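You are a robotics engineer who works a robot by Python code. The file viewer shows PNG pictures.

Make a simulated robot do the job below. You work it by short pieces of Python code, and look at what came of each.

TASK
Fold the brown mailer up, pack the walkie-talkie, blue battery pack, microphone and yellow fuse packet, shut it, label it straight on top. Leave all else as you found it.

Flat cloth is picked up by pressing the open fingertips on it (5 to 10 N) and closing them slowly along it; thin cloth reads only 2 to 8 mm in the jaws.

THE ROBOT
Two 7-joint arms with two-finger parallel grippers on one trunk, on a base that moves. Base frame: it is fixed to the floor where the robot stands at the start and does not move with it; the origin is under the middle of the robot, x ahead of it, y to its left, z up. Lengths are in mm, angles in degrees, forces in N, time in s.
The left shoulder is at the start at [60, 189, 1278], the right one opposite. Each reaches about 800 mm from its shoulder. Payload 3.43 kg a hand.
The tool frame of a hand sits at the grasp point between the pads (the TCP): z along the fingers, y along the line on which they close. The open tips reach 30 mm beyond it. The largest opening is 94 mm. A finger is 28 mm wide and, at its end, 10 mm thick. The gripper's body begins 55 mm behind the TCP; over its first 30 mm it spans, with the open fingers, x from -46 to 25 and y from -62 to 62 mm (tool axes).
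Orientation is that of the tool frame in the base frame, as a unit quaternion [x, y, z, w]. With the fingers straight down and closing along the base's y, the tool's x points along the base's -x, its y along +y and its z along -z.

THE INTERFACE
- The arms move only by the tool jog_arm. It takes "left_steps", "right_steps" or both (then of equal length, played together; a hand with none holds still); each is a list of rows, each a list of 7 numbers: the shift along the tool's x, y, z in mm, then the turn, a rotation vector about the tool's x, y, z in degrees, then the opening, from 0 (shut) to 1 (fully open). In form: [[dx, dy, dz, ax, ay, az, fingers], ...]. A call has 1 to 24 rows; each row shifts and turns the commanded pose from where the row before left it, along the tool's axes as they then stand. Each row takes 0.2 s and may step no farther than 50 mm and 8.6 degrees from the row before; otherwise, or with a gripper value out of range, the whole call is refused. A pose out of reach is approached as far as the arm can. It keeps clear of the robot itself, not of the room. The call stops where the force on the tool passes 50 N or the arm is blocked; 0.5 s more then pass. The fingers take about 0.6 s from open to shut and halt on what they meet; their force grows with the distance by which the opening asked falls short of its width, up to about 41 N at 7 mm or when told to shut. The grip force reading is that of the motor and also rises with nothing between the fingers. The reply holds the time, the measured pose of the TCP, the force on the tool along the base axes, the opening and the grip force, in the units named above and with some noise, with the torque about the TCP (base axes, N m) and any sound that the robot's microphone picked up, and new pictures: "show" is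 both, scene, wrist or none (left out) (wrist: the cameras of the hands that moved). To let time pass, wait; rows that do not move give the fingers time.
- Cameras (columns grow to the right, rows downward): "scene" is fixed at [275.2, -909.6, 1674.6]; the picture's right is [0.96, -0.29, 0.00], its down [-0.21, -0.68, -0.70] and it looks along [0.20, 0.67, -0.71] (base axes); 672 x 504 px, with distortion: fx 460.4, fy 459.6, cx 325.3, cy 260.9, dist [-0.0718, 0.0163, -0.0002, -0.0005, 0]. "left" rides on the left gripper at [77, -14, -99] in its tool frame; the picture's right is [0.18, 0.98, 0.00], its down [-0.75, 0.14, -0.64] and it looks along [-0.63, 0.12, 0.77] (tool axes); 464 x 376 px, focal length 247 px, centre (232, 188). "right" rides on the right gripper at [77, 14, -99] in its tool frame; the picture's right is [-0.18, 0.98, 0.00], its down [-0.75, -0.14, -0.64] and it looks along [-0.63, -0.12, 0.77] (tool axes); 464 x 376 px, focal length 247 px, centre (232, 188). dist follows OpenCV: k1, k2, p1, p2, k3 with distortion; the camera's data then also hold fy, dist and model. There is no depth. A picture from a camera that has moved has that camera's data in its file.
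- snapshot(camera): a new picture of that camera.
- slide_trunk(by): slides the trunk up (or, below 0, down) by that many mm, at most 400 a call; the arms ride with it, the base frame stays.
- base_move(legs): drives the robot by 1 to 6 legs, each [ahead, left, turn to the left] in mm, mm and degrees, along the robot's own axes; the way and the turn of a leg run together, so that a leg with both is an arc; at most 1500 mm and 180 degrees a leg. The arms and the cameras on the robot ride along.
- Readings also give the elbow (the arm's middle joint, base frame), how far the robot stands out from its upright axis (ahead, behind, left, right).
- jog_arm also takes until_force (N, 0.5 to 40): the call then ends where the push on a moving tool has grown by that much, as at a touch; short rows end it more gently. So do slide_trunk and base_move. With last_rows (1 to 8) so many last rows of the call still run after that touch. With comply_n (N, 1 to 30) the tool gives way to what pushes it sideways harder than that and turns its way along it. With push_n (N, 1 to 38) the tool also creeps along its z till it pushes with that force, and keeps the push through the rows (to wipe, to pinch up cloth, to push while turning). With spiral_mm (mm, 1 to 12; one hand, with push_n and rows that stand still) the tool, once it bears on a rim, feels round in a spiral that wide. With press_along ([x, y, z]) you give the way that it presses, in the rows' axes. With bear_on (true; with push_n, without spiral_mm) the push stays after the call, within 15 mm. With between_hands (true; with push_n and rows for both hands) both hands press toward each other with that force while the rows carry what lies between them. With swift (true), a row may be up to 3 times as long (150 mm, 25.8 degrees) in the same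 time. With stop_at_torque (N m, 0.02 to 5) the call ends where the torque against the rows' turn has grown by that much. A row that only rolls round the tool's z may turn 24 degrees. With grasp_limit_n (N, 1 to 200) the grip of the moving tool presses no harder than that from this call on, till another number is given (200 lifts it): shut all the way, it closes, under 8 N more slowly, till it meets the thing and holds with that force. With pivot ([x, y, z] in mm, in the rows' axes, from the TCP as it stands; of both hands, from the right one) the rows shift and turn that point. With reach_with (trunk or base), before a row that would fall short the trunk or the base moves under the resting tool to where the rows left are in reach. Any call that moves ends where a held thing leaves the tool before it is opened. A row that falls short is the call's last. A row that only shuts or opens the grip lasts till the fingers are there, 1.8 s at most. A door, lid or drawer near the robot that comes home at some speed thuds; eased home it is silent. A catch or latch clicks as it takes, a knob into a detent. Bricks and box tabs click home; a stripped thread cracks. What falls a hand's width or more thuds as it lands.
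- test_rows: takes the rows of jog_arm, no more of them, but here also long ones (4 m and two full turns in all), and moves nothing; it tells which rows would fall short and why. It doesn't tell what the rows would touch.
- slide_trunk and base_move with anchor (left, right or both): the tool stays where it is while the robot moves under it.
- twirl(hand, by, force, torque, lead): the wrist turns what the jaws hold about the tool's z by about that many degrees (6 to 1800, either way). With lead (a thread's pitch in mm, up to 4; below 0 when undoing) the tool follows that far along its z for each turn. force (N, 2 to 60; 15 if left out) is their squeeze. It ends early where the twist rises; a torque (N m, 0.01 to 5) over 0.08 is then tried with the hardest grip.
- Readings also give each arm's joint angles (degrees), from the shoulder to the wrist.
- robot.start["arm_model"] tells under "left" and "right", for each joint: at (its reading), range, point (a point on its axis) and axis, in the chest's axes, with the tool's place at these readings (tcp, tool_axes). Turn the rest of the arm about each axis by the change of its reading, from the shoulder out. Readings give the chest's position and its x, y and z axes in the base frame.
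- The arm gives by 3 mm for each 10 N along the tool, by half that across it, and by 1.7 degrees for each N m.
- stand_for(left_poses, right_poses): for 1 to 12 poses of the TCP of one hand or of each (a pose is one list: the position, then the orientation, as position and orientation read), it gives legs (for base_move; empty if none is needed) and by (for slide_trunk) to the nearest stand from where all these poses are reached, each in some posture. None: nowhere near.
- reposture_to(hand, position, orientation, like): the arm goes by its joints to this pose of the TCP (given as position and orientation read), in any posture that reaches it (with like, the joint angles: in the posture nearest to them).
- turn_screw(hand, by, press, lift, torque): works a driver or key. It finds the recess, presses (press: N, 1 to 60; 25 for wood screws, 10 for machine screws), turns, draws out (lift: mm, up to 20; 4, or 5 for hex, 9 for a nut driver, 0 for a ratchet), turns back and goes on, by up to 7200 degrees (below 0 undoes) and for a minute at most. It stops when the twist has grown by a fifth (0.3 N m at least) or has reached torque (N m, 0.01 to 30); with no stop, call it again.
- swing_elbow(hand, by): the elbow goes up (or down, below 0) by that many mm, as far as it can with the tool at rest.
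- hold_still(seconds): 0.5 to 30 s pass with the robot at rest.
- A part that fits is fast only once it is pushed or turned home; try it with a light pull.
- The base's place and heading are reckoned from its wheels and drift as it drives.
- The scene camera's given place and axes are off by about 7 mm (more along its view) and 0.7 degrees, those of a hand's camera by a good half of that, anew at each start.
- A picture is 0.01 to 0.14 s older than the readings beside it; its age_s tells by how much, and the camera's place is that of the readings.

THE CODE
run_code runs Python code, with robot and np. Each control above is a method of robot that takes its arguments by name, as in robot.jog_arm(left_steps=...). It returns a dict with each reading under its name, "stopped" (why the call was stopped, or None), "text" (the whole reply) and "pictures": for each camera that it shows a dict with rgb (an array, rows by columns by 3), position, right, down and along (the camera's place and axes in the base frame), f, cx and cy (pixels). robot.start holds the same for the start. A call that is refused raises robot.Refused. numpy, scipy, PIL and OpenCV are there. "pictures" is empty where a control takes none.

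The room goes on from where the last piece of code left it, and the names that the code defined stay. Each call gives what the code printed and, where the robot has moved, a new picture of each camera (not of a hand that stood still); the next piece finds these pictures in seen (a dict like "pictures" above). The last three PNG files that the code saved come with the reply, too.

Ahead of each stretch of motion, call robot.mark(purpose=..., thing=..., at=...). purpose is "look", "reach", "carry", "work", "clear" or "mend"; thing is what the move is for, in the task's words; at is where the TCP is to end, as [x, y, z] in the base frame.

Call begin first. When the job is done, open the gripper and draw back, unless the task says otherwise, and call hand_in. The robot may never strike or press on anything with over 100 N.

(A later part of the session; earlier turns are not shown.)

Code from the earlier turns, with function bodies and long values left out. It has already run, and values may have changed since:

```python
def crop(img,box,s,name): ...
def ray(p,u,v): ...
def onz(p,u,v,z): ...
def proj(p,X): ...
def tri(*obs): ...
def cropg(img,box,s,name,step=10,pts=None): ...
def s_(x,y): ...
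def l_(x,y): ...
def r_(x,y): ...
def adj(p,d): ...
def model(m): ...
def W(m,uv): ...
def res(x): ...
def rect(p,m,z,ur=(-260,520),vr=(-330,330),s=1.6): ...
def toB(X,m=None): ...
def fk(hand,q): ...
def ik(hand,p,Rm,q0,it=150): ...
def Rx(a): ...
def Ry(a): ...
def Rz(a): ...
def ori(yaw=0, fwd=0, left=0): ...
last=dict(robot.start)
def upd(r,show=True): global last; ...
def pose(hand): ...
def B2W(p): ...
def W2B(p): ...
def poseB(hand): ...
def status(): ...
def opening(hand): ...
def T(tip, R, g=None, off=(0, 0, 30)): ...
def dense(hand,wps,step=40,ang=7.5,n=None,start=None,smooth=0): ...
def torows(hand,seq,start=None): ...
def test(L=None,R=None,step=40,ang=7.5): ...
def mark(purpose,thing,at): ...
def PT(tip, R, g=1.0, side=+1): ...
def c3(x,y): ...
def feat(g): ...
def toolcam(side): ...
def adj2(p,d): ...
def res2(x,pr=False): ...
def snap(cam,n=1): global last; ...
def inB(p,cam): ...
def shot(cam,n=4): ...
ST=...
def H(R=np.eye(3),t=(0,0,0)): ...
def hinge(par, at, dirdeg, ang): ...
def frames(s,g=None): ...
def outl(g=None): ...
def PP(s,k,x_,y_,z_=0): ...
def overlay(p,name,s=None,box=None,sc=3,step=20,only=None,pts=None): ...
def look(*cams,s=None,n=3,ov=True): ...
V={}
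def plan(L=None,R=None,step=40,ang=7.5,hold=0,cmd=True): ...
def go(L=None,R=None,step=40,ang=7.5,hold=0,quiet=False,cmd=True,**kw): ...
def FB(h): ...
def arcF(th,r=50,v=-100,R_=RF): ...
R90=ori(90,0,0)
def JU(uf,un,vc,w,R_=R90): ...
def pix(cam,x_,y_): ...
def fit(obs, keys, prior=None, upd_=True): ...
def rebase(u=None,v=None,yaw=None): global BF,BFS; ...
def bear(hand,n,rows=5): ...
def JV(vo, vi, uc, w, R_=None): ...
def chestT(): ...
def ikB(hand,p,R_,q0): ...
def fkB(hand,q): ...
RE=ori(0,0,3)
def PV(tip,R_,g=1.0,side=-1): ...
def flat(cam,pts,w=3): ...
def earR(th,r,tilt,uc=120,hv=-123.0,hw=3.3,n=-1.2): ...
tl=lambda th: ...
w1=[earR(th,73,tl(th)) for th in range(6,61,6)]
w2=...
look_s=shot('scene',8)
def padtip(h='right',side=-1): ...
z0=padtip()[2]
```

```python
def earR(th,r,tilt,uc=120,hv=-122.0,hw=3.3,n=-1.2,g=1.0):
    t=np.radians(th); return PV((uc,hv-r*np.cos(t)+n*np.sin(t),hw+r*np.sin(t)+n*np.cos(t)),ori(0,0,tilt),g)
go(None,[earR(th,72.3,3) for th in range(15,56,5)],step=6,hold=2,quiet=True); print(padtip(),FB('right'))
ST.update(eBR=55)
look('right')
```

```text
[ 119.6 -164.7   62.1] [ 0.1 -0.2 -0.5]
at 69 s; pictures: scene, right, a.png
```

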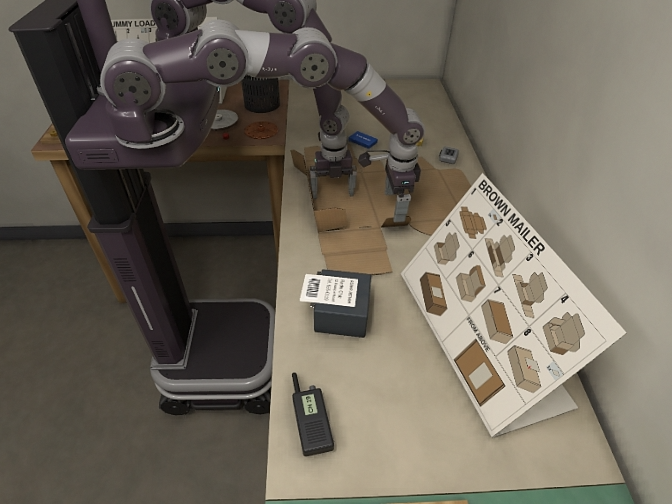

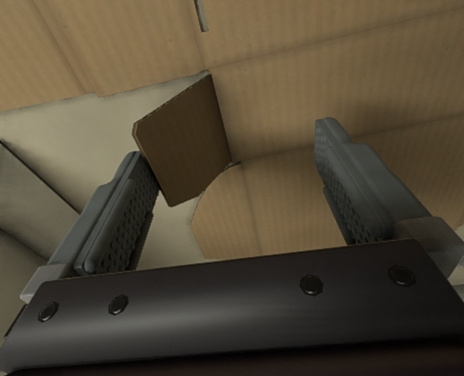

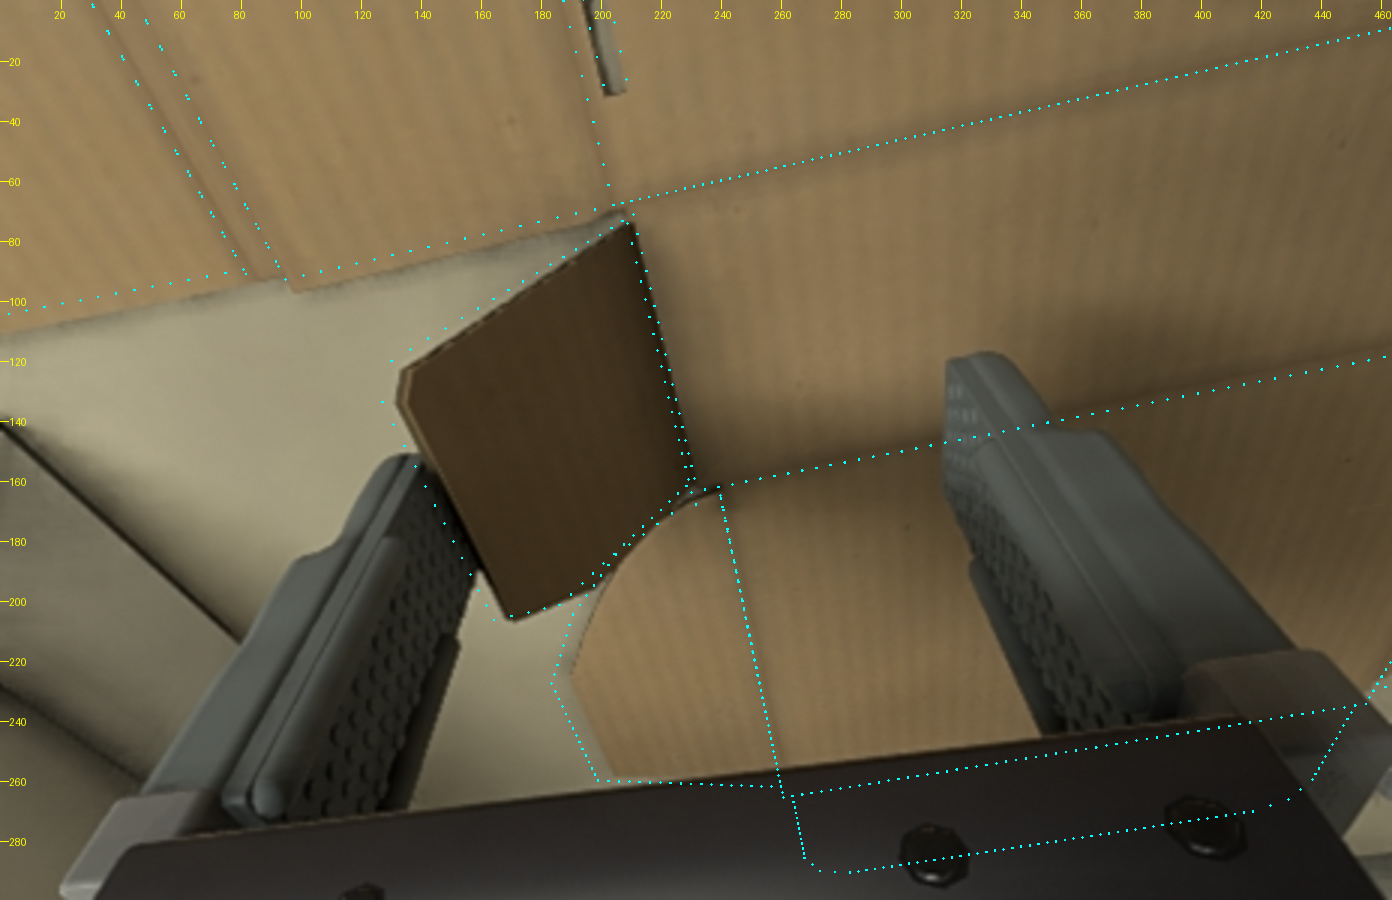

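```python
wp=[earR(68,64,3,n=-1.5,g=0.85),earR(88,57,3,n=-1.5,g=0.65),earR(110,55,3,n=-1.5,g=.5),earR(130,55,3,n=-1.5,g=.45),earR(148,55,3,n=-1.5,g=.45),earR(160,55,3,n=-1.5,g=.45)]
go(None,wp,step=11,quiet=True); print(padtip(),FB('right'))
go(None,[earR(175,55,3,n=-1.5,g=.45)],step=3,until_force=4); print(padtip(),FB('right'))
ST.update(eBR=169)
look('right')
```

```text
[120.7 -70.2  25.9] [-0.5  0.1  0.9]
right miss [-0.5 -1.   1.4] [-0.1 -0.2 -0.2]
t 72.6 stopped None
left tcp [-19.7  29.8  34.6] tip [-19.7  29.8   4.6] z [-0.0, 0.0, -1.0] y [1.0, 0.0, -0.0] F [-2.5  1.1 28.3] w 93.7 gf 0.0 q [-20, 60, 36, 70, 0, 14, -64]
right tcp [119.5 -48.8  42.1] tip [119.6 -47.3  12.1] z [0.0, 0.05, -1.0] y [0.0, 1.0, 0.05] F [-0.1  0.2  1.1] w 41.9 gf 0.0 q [-18, 98, -2, 33, 4, 50, 10]
  > right joints allow a turn about the tool's z of: [160.0, -180.0]
  > stops so far: 1, the hardest at 62 N
[119.6 -68.2  11.1] [-0.1  0.2  1.1]
at 73 s; pictures: scene, right, a.png
```

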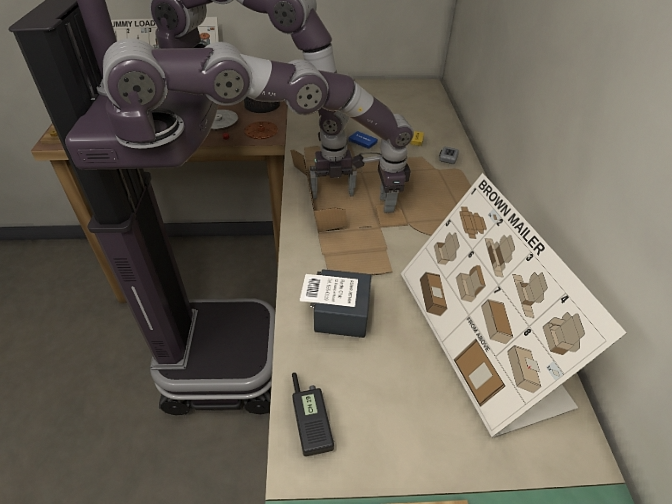

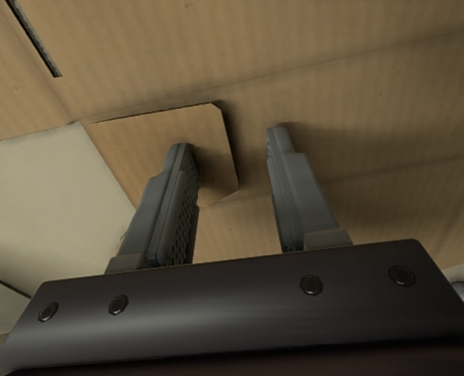

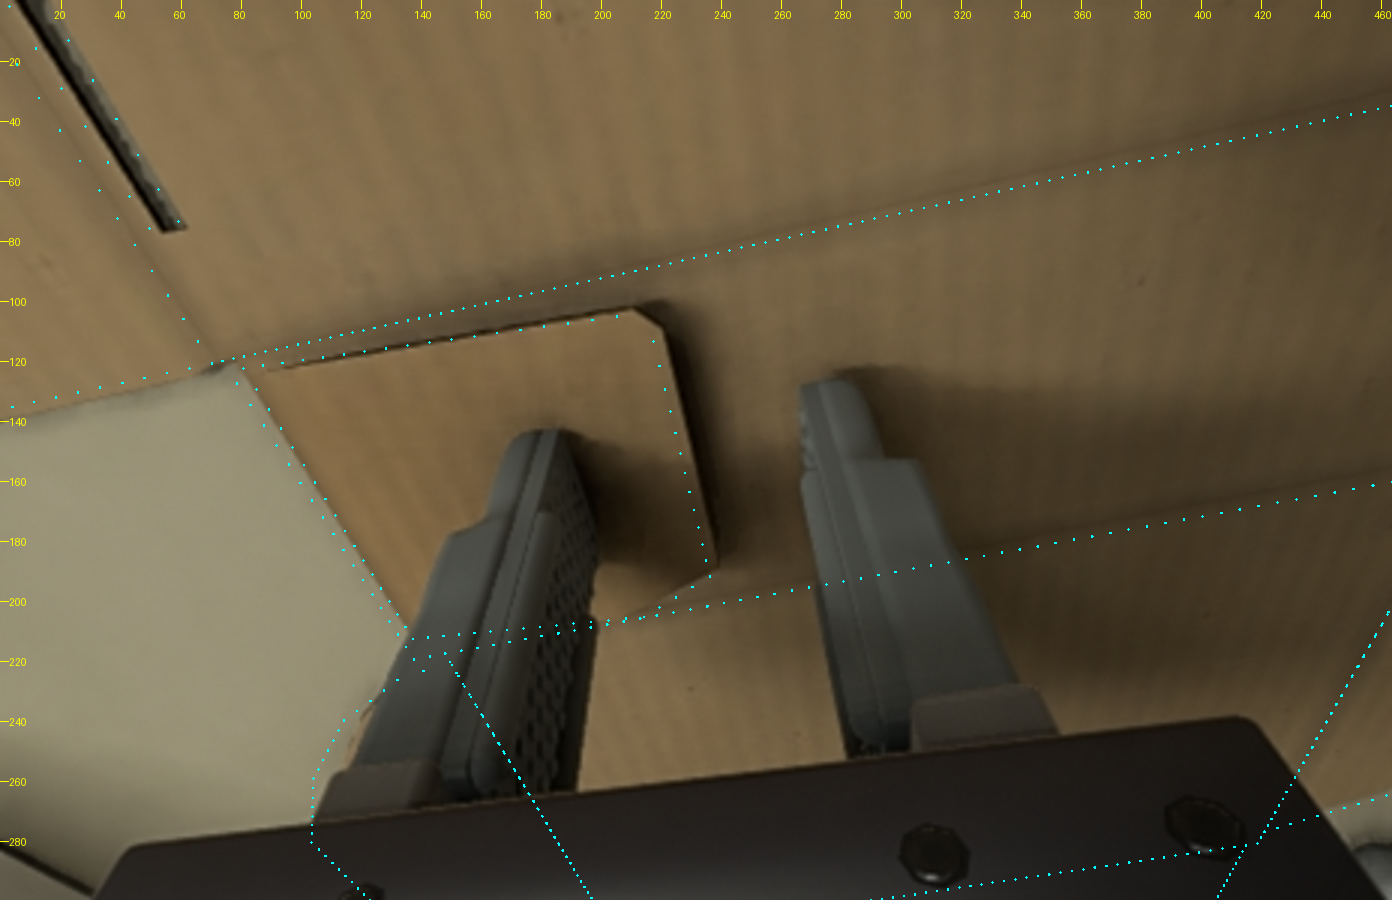

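```python
wp=[earR(150,56,3,n=-1.5,g=.45),earR(120,62,2,n=-2,g=.5),T((120,-116,82),ori(15,0,0),.7),T((120,-118,98),ori(45,0,0),.9),T((120,-119,98),ori(90,0,0),1.0)]
test(None,wp,step=25,ang=8.4)
mark('reach','brown mailer back wall',T((120,-119,48),R90)[0])
go(None,wp,step=25,ang=8.4)
ST.update(eBR=94,f=82)
look('right','scene')
```

```text
{'right': 14}
every row is in reach
right miss [ 0.6 -0.2 -1.4] [ 0.2 -0.1 -0.2]
t 75.7 stopped None
left tcp [-19.7  29.8  34.6] tip [-19.7  29.8   4.6] z [-0.0, 0.0, -1.0] y [1.0, 0.0, -0.0] F [-3.1  0.9 29.2] w 93.7 gf 0.0 q [-20, 60, 36, 70, 0, 14, -64]
right tcp [ 120.6 -119.2  126.6] tip [ 120.6 -119.1   96.6] z [0.0, 0.0, -1.0] y [-1.0, 0.0, -0.0] F [ 0.4 -0.4  0.5] w 93.6 gf 0.1 q [-12, 75, 7, 52, 0, 46, -84]
  > right joints allow a turn about the tool's z of: [250.0, -90.0]
  > stops so far: 1, the hardest at 62 N
at 76 s; pictures: scene, right, a.png, b.png
```

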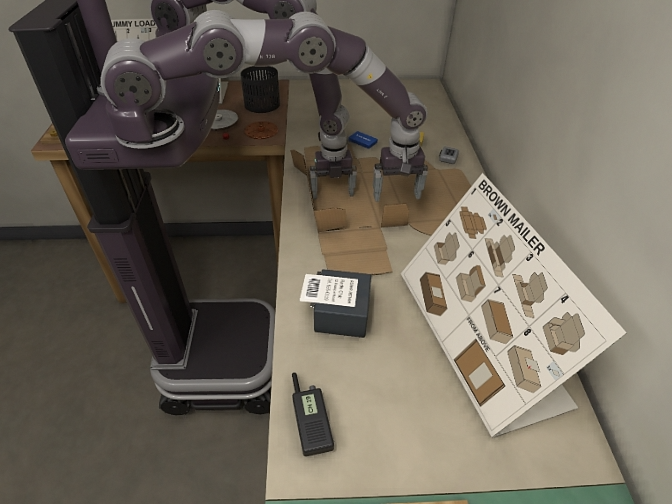

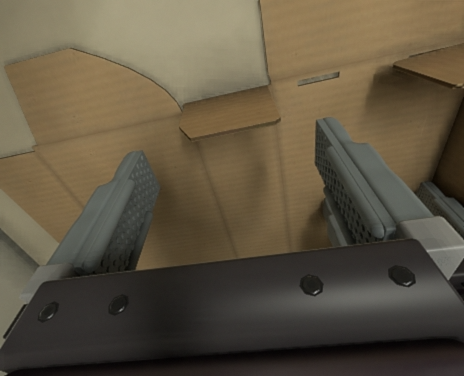

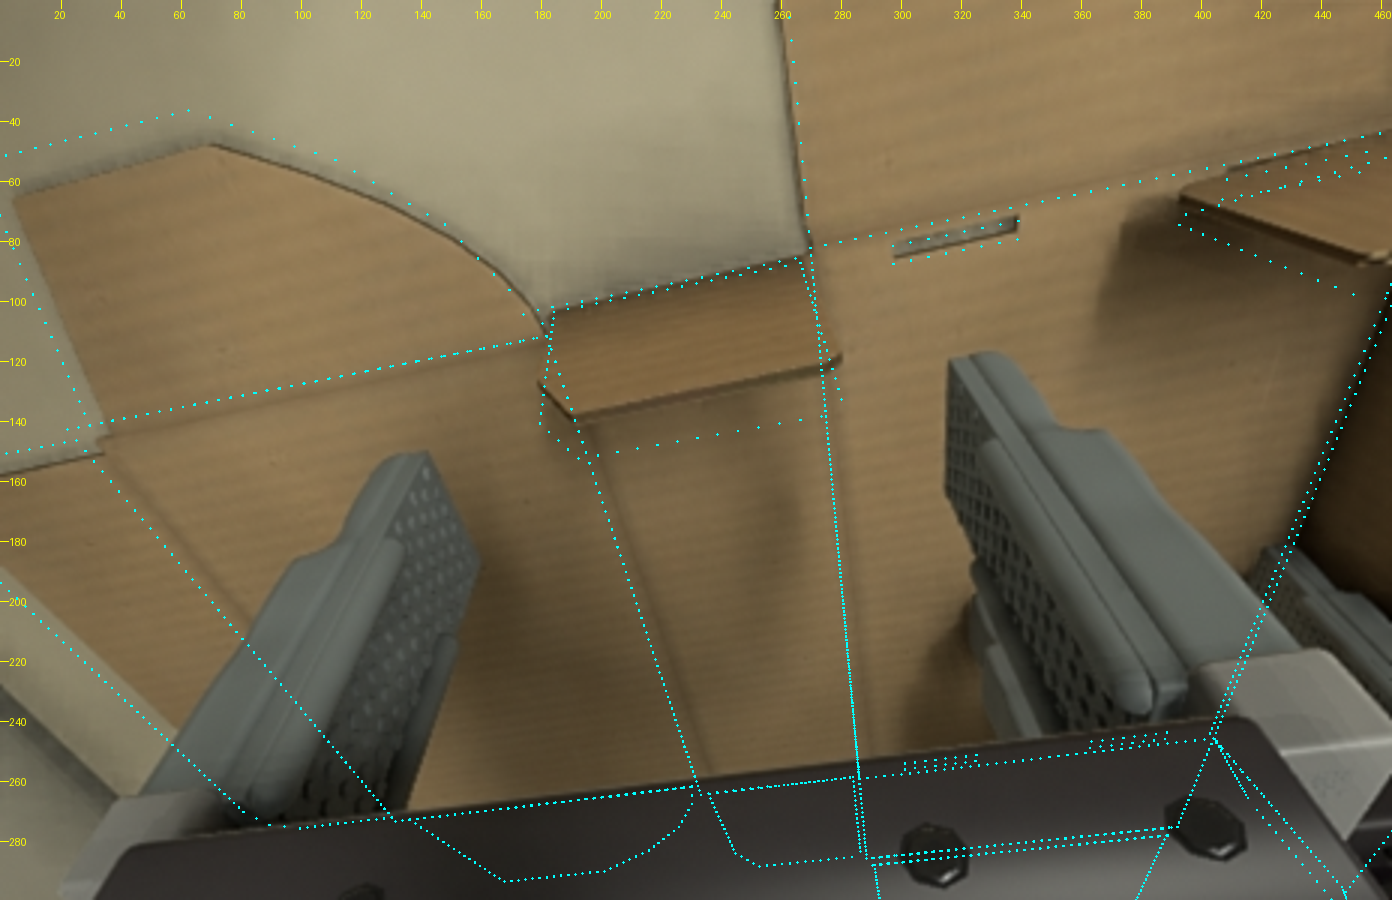

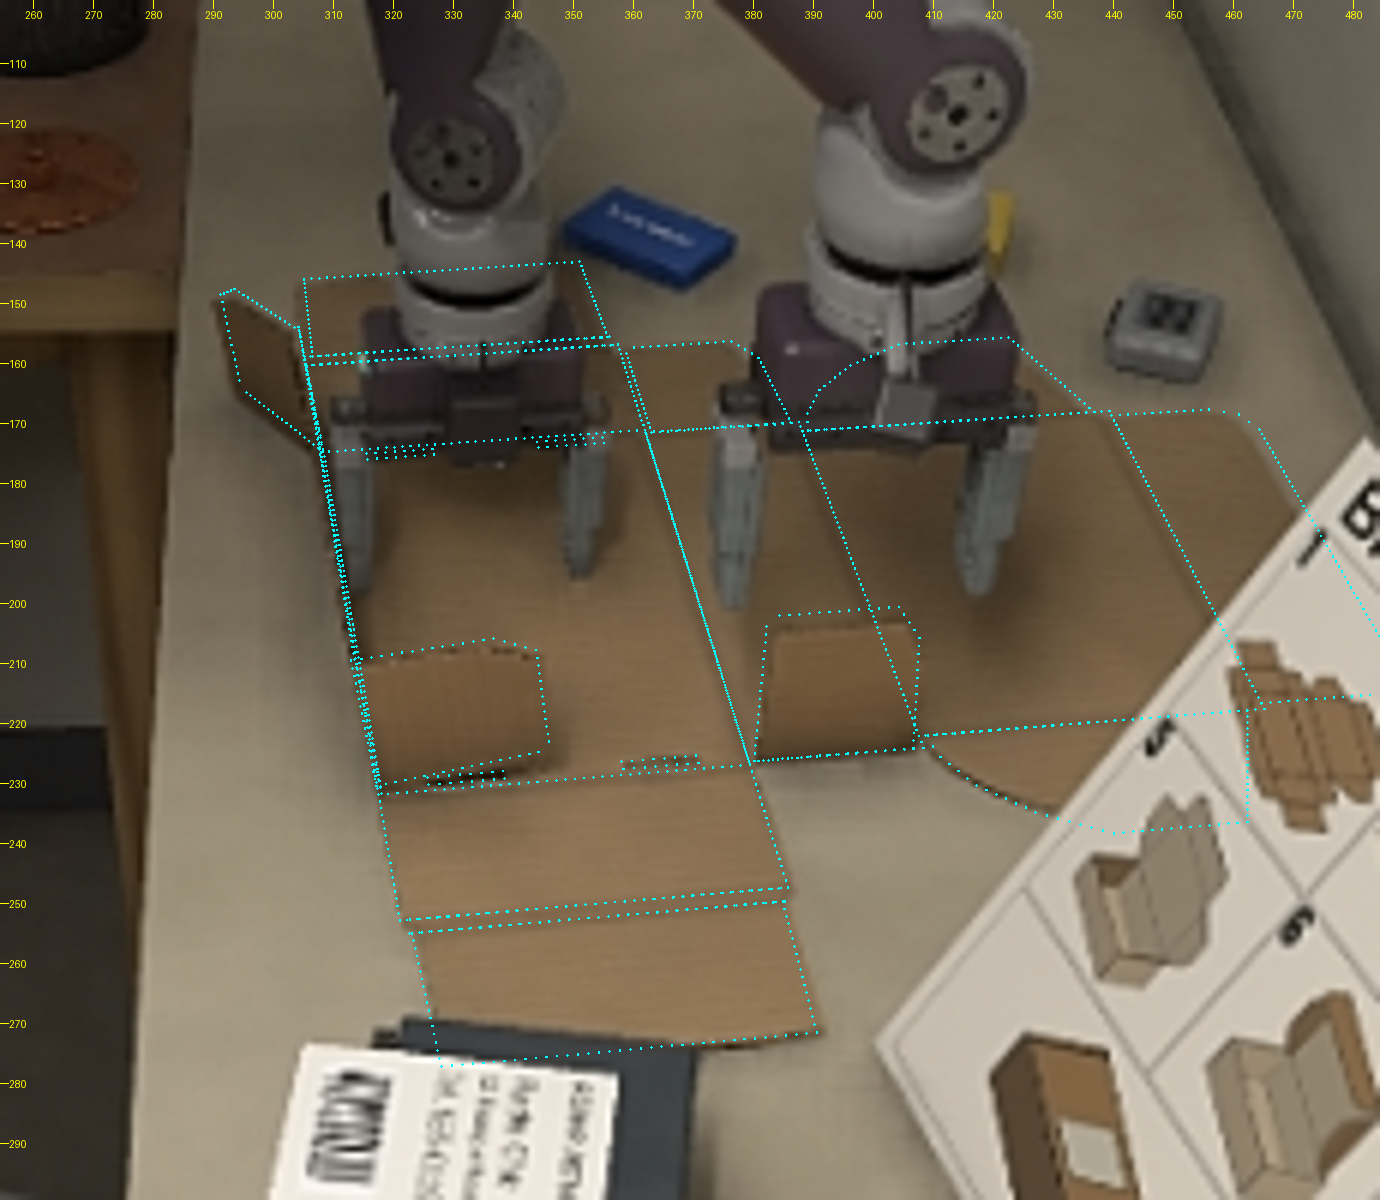

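```python
flat('right',[(812,260),(870,725),(893,250),(1018,223),(548,335),(100,440),(590,425),(705,750),(212,146),(14,200),(104,453),(780,10)],4.3)
fit([('right','sRb0',893,250),('right','sRb1',1018,223),('right',('lid',161,-118,1.5),100,440),('right',('lid',0,-118,1.5),548,335),('right',('eBR',77,60,-1.5),575,415),('right',('eBR',77,8,-1.5),825,363),('right',('eFR',77,-8,-1.5),1180,195),('right',('eFR',77,-60,-1.5),1365,255)],['u','v','yaw','eBR','eFR','f'],upd_=False)
```

```text
(812, 260) [  85.  -122.7    4.3]
(870, 725) [78.2 87.   4.3]
(893, 250) [  63.  -121.     4.3]
(1018, 223) [  29.9 -121.6    4.3]
(548, 335) [ 163.2 -116.3    4.3]
(100, 440) [ 316.1 -110.6    4.3]
(590, 425) [159.4 -85.2   4.3]
(705, 750) [154.8  90.4   4.3]
(212, 146) [ 230.2 -179.5    4.3]
(14, 200) [ 288.3 -178.1    4.3]
(104, 453) [ 318.2 -106.1    4.3]
(780, 10) [  87.  -179.4    4.3]
{'u': np.float64(-0.9), 'v': np.float64(-0.1), 'yaw': np.float64(1.3), 'eBR': np.float64(88.0), 'eFR': np.float64(91.1), 'f': np.float64(82.8)} res [1.6, -0.1, 1.8, -0.4, -6.2, 0.3, 1.4, 1.1, -2.1, 0.1, -1.0, 0.3, 2.3, -0.4, -0.3, 0.3]
at 76 s; pictures: none, as the robot has not moved
```

```python
ST.update(u=-0.7,v=-0.8,yaw=1.8,eBR=88,eFR=90,f=83);rebase()
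def backC(th,a=73.,b=42.,g=1.0,fwd=0,v=-126.5,hw=3.0):
    t=np.radians(th); return PT((82+a*np.cos(t)-b*np.sin(t),v,hw+a*np.sin(t)+b*np.cos(t)),ori(90,fwd,0),g,-1)
w0=[backC(0,83,80),backC(0,80,43)]
w1=[backC(0,74,42)]+[backC(th,72.5) for th in range(8,41,8)]
w2=[backC(th,72.5,g=float(np.interp(th,[40,72],[1,.85]))) for th in range(48,73,8)]
test(None,w0+w1+w2,step=12)
go(None,w0,step=18,quiet=True)
mark('work','brown mailer back wall',backC(91,g=.8)[0])
go(None,w1,step=7,hold=2)
ST.update(b=38)
look('right','scene')
```

```text
BF [624.5  58.1 859.   -8.4]
{'right': 14}
every row is in reach
right miss [6.1 0.7 3.8] [ 0.1 -2.  -0.4]
t 79.1 stopped None
left tcp [-18.   31.1  34.6] tip [-18.   31.2   4.6] z [-0.0, 0.0, -1.0] y [1.0, -0.03, -0.0] F [-3.6  1.1 29.6] w 93.7 gf 0.1 q [-20, 60, 36, 70, 0, 14, -64]
right tcp [  69.6 -125.8  115.6] tip [  70.7 -125.7   85.6] z [0.04, 0.0, -1.0] y [-1.0, 0.01, -0.04] F [9.2 0.  9.6] w 94.0 gf 1.6 q [-12, 63, 16, 67, 0, 31, -85]
  > right joints allow a turn about the tool's z of: [250.0, -80.0]
  > stops so far: 1, the hardest at 62 N
at 79 s; pictures: scene, right, a.png, b.png
```

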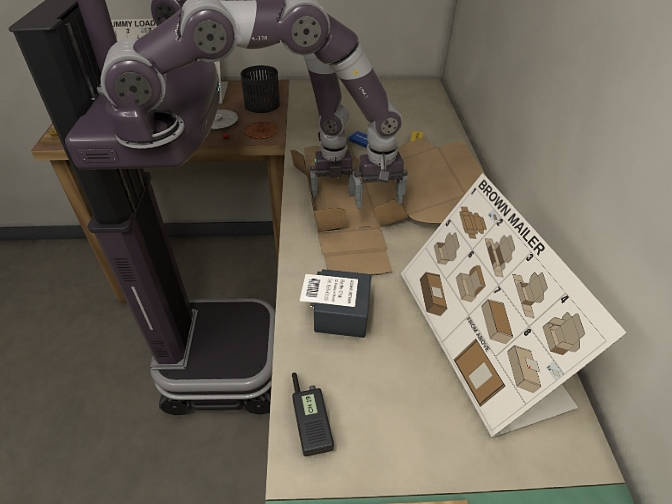

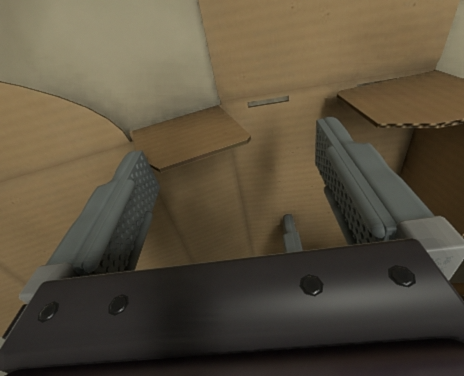

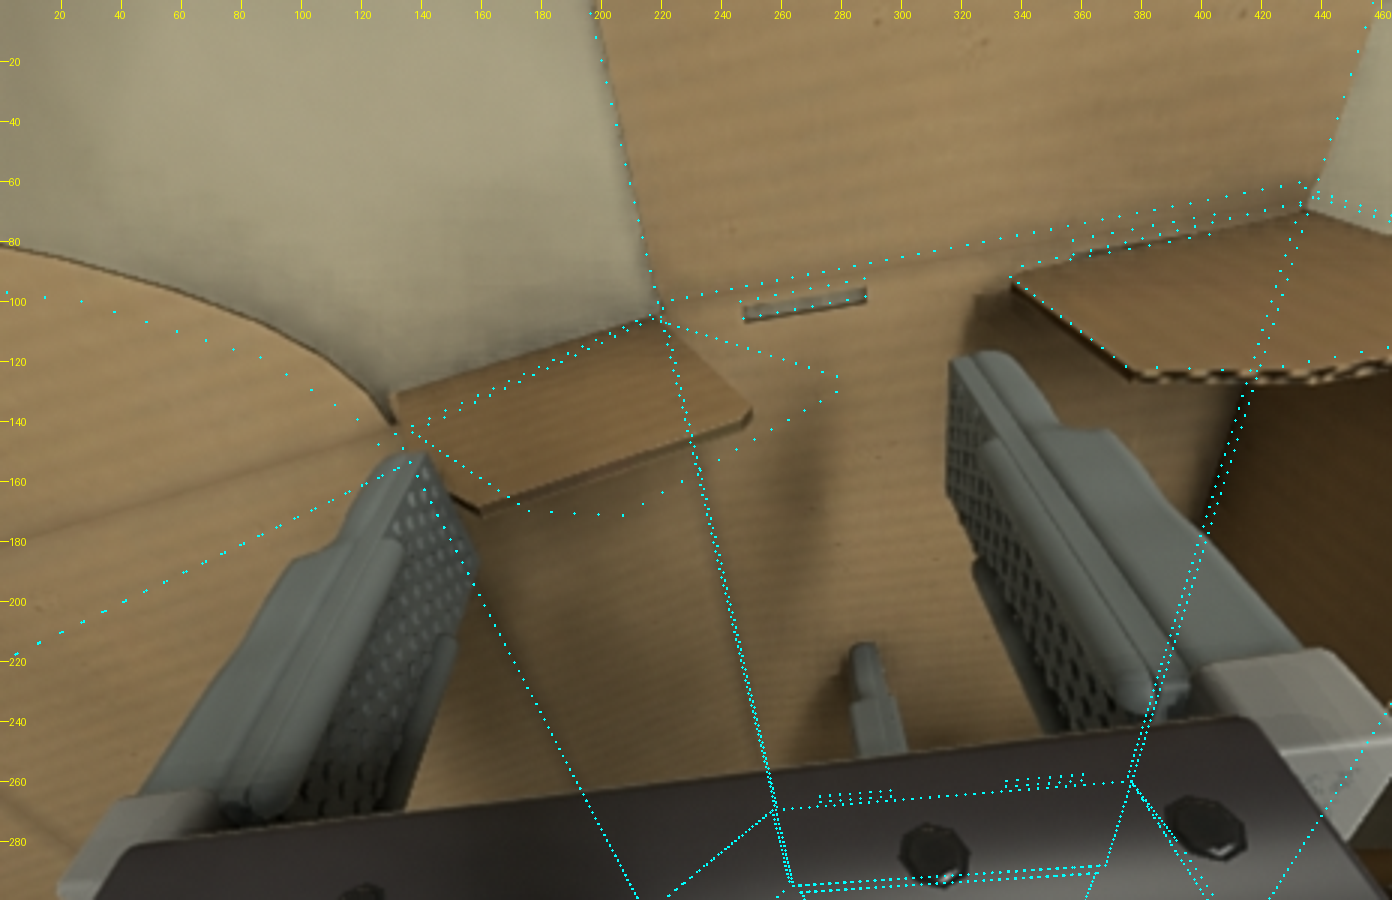

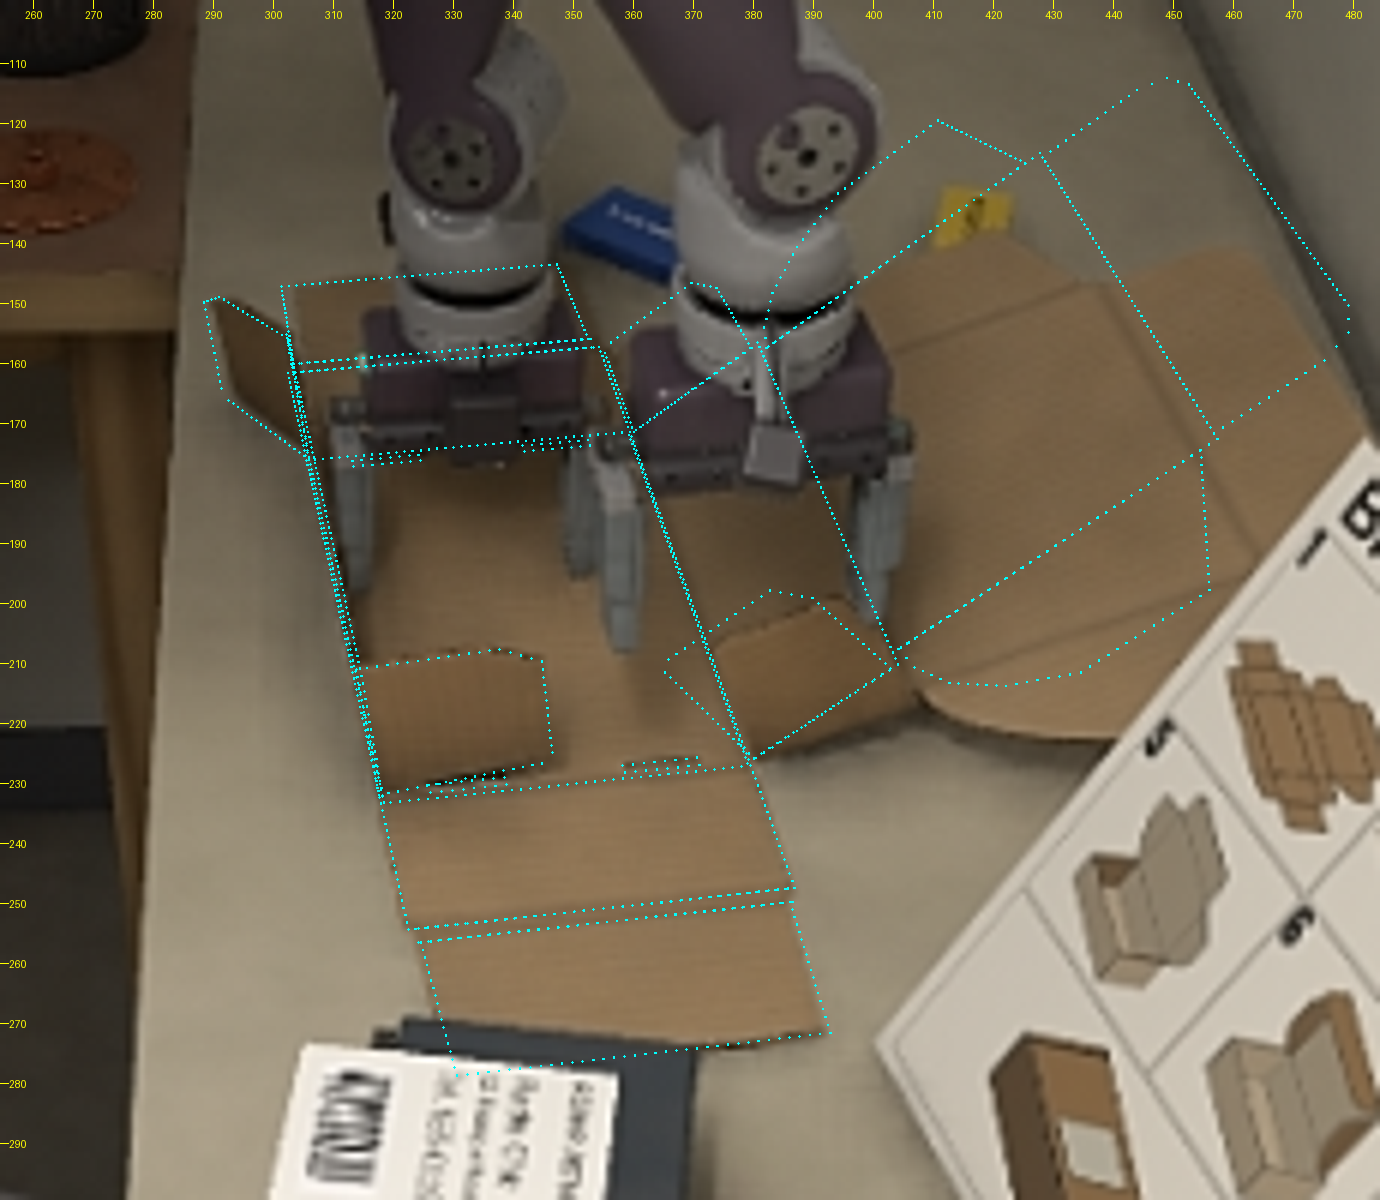

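```python
def backP(al,r,g=1.0,fwd=0,v=-126.5,hw=3.0):
    t=np.radians(al); return PT((82+r*np.cos(t),v,hw+r*np.sin(t)),ori(90,fwd,0),g,-1)
def brep():
    p=padtip('right',-1);f=-FB('right');d=p-[82,0,3]
    print('tip',p,'r',np.hypot(d[0],d[2]).round(1),'al',np.degrees(np.arctan2(d[2],d[0])).round(1),'F',-f,'M',round((d[0]*f[2]-d[2]*f[0])/1000,3))
brep()
go(None,[backP(al,84) for al in range(75,96,5)],step=5,hold=2,until_force=10,quiet=True); brep()
ST.update(b=50,v=1.5)
look('right','scene')
```

```text
tip [ 117.6 -126.    87.3] r 91.5 al 67.1 F [9.2 0.  9.6] M 0.433
tip [  77.8 -125.5   94.3] r 91.4 al 92.6 F [ 3.6 -0.1 15. ] M 0.387
at 81 s; pictures: scene, right, a.png, b.png
```

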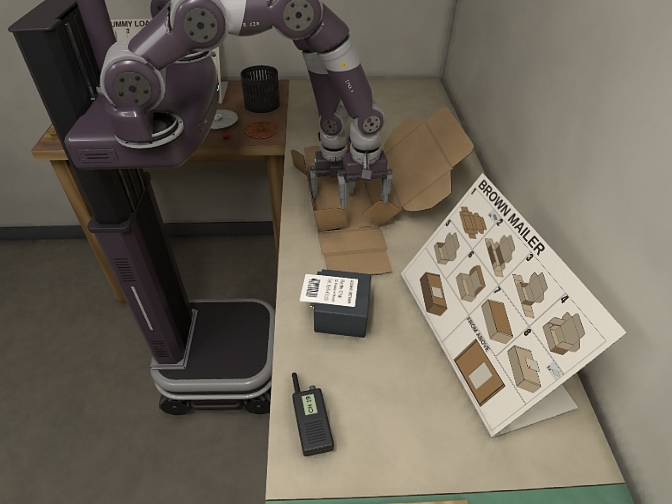

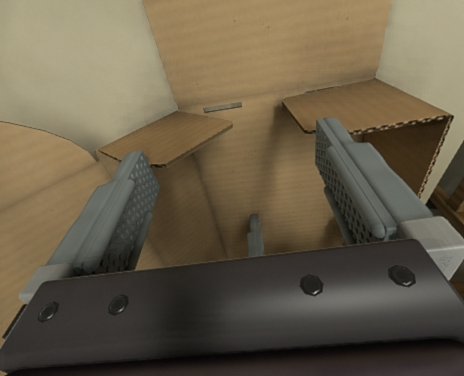

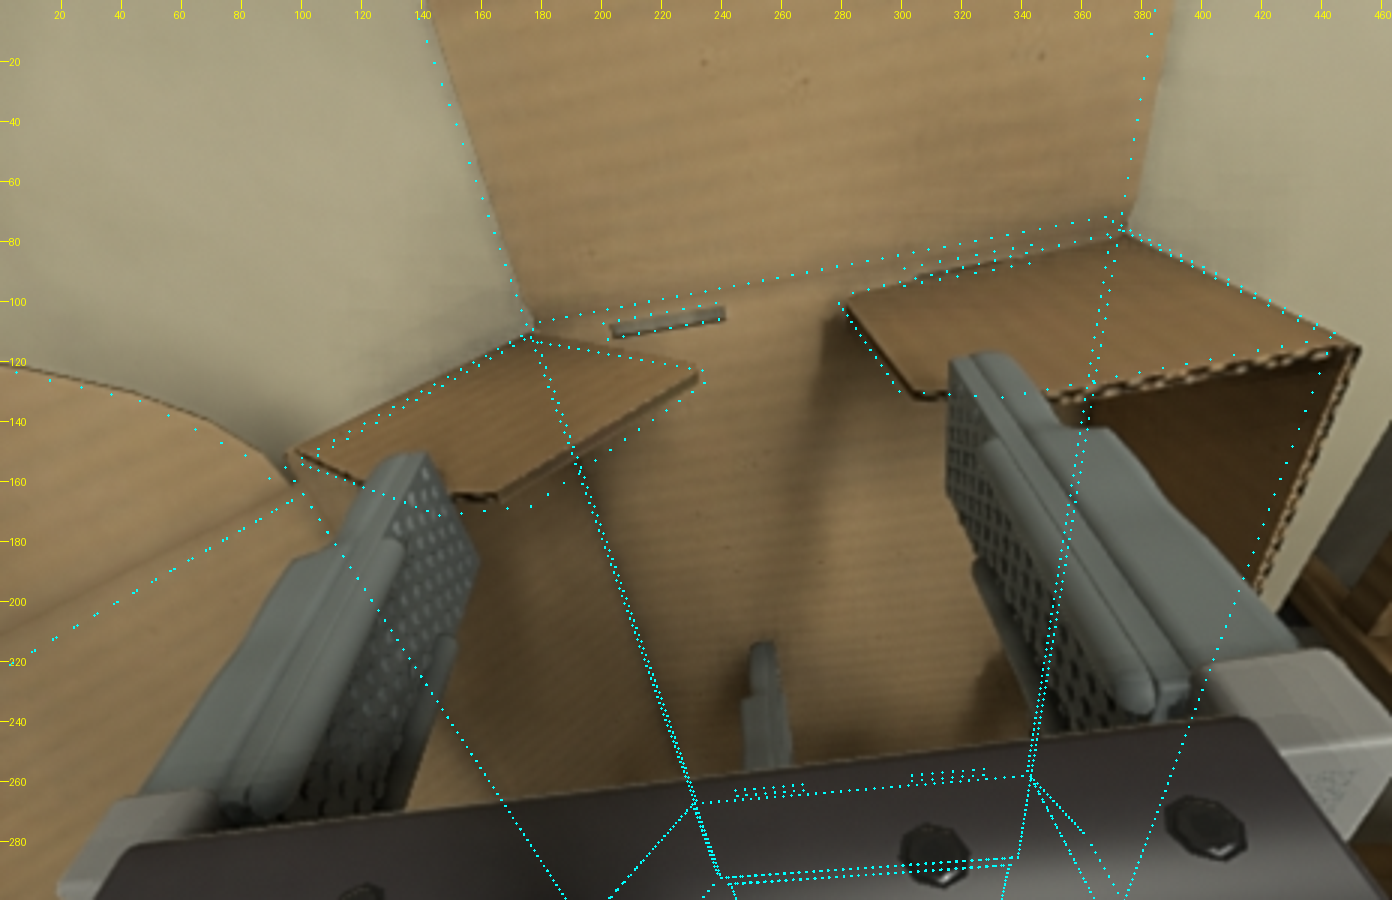

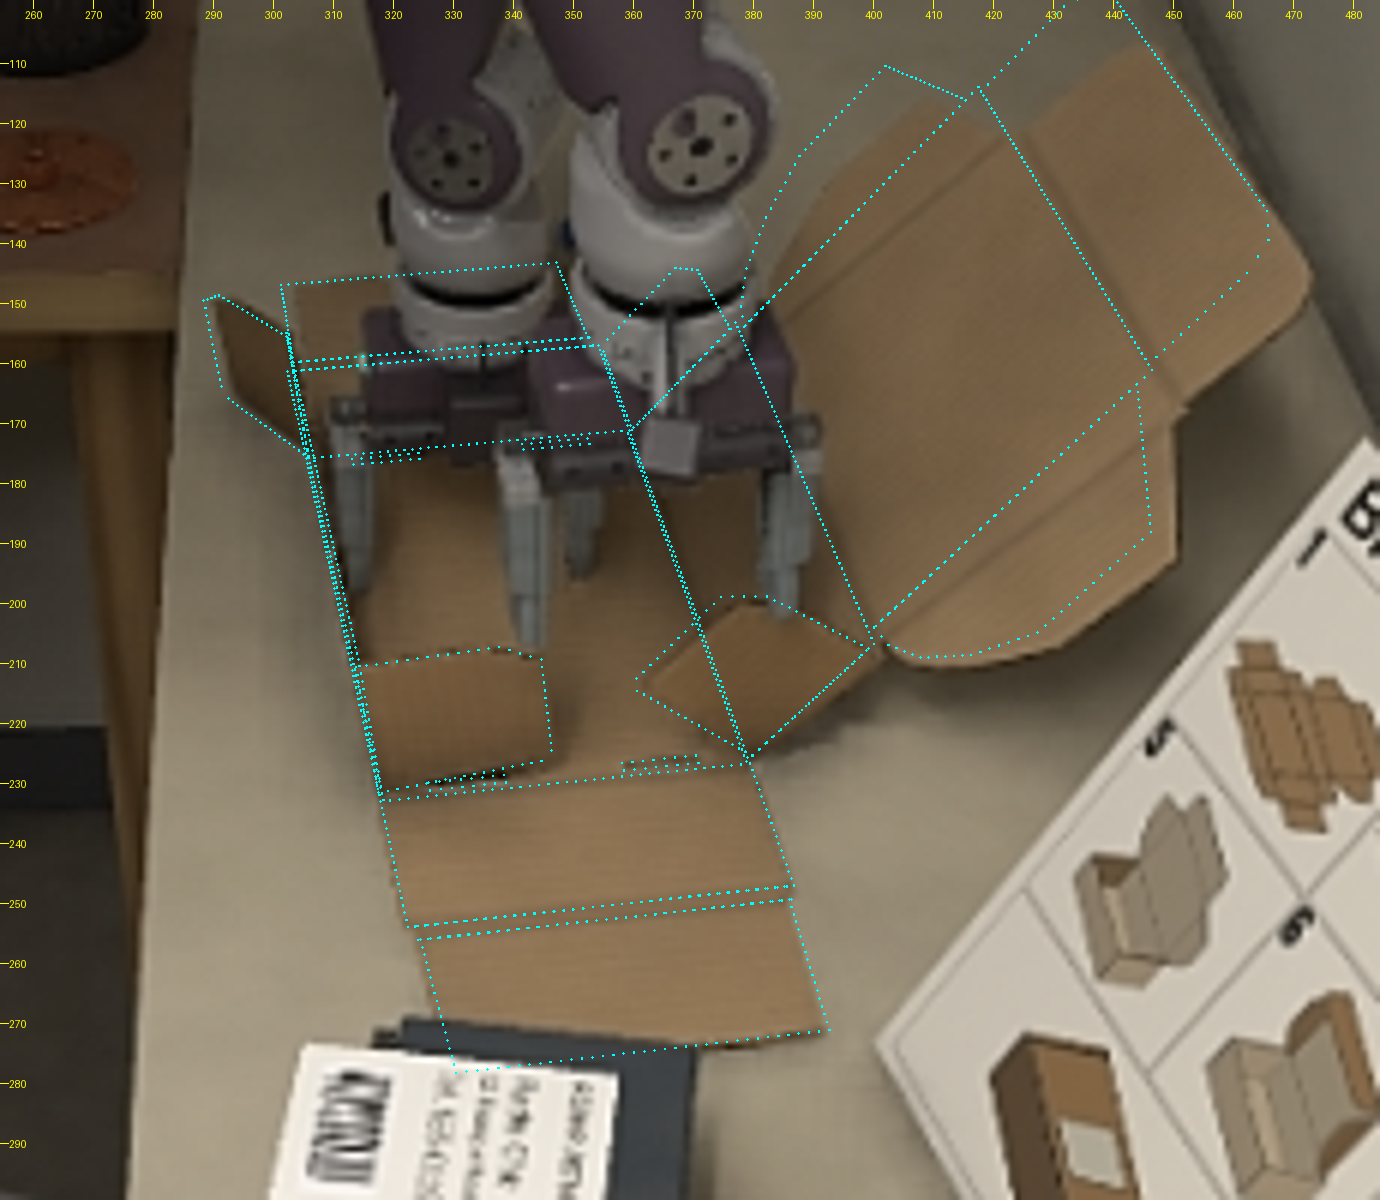

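```python
wp=[backP(100,84.5,.92),backP(106,85.5,.78),backP(112,86.5,.64),backP(118,87.5,.53),backP(123,88,.45)]
go(None,wp,step=5,hold=2,until_force=10,quiet=True); brep()
ST.update(b=76,lid=-3,f=81)
look('right','scene')
```

```text
t 82.5 stopped stopped in row 4 (right hand): the force on the tool changed by as much as was asked; the commanded pose now lies on the row's line, as far along as the tool got
left tcp [-18.   31.1  34.6] tip [-18.   31.2   4.6] z [-0.0, 0.0, -1.0] y [1.0, -0.03, -0.0] F [-2.7  1.5 30.6] w 93.7 gf 0.1 q [-20, 60, 36, 69, 0, 15, -64]
right tcp [  21.8 -125.4  120.3] tip [  22.5 -125.3   90.3] z [0.02, 0.0, -1.0] y [-1.0, 0.0, -0.02] F [ 1.4 -0.5  5. ] w 42.0 gf 0.2 q [-12, 55, 22, 78, 0, 23, -86]
  > right joints allow a turn about the tool's z of: [250.0, -80.0]
  > stops so far: 1, the hardest at 62 N
  > stopped in row 4 (right hand): the force on the tool changed by as much as was asked; the commanded pose now lies on the row's line, as far along as the tool got
tip [  43.5 -125.4   90.8] r 95.8 al 113.7 F [ 1.4 -0.5  5. ] M 0.314
at 83 s; pictures: scene, right, a.png, b.png
```

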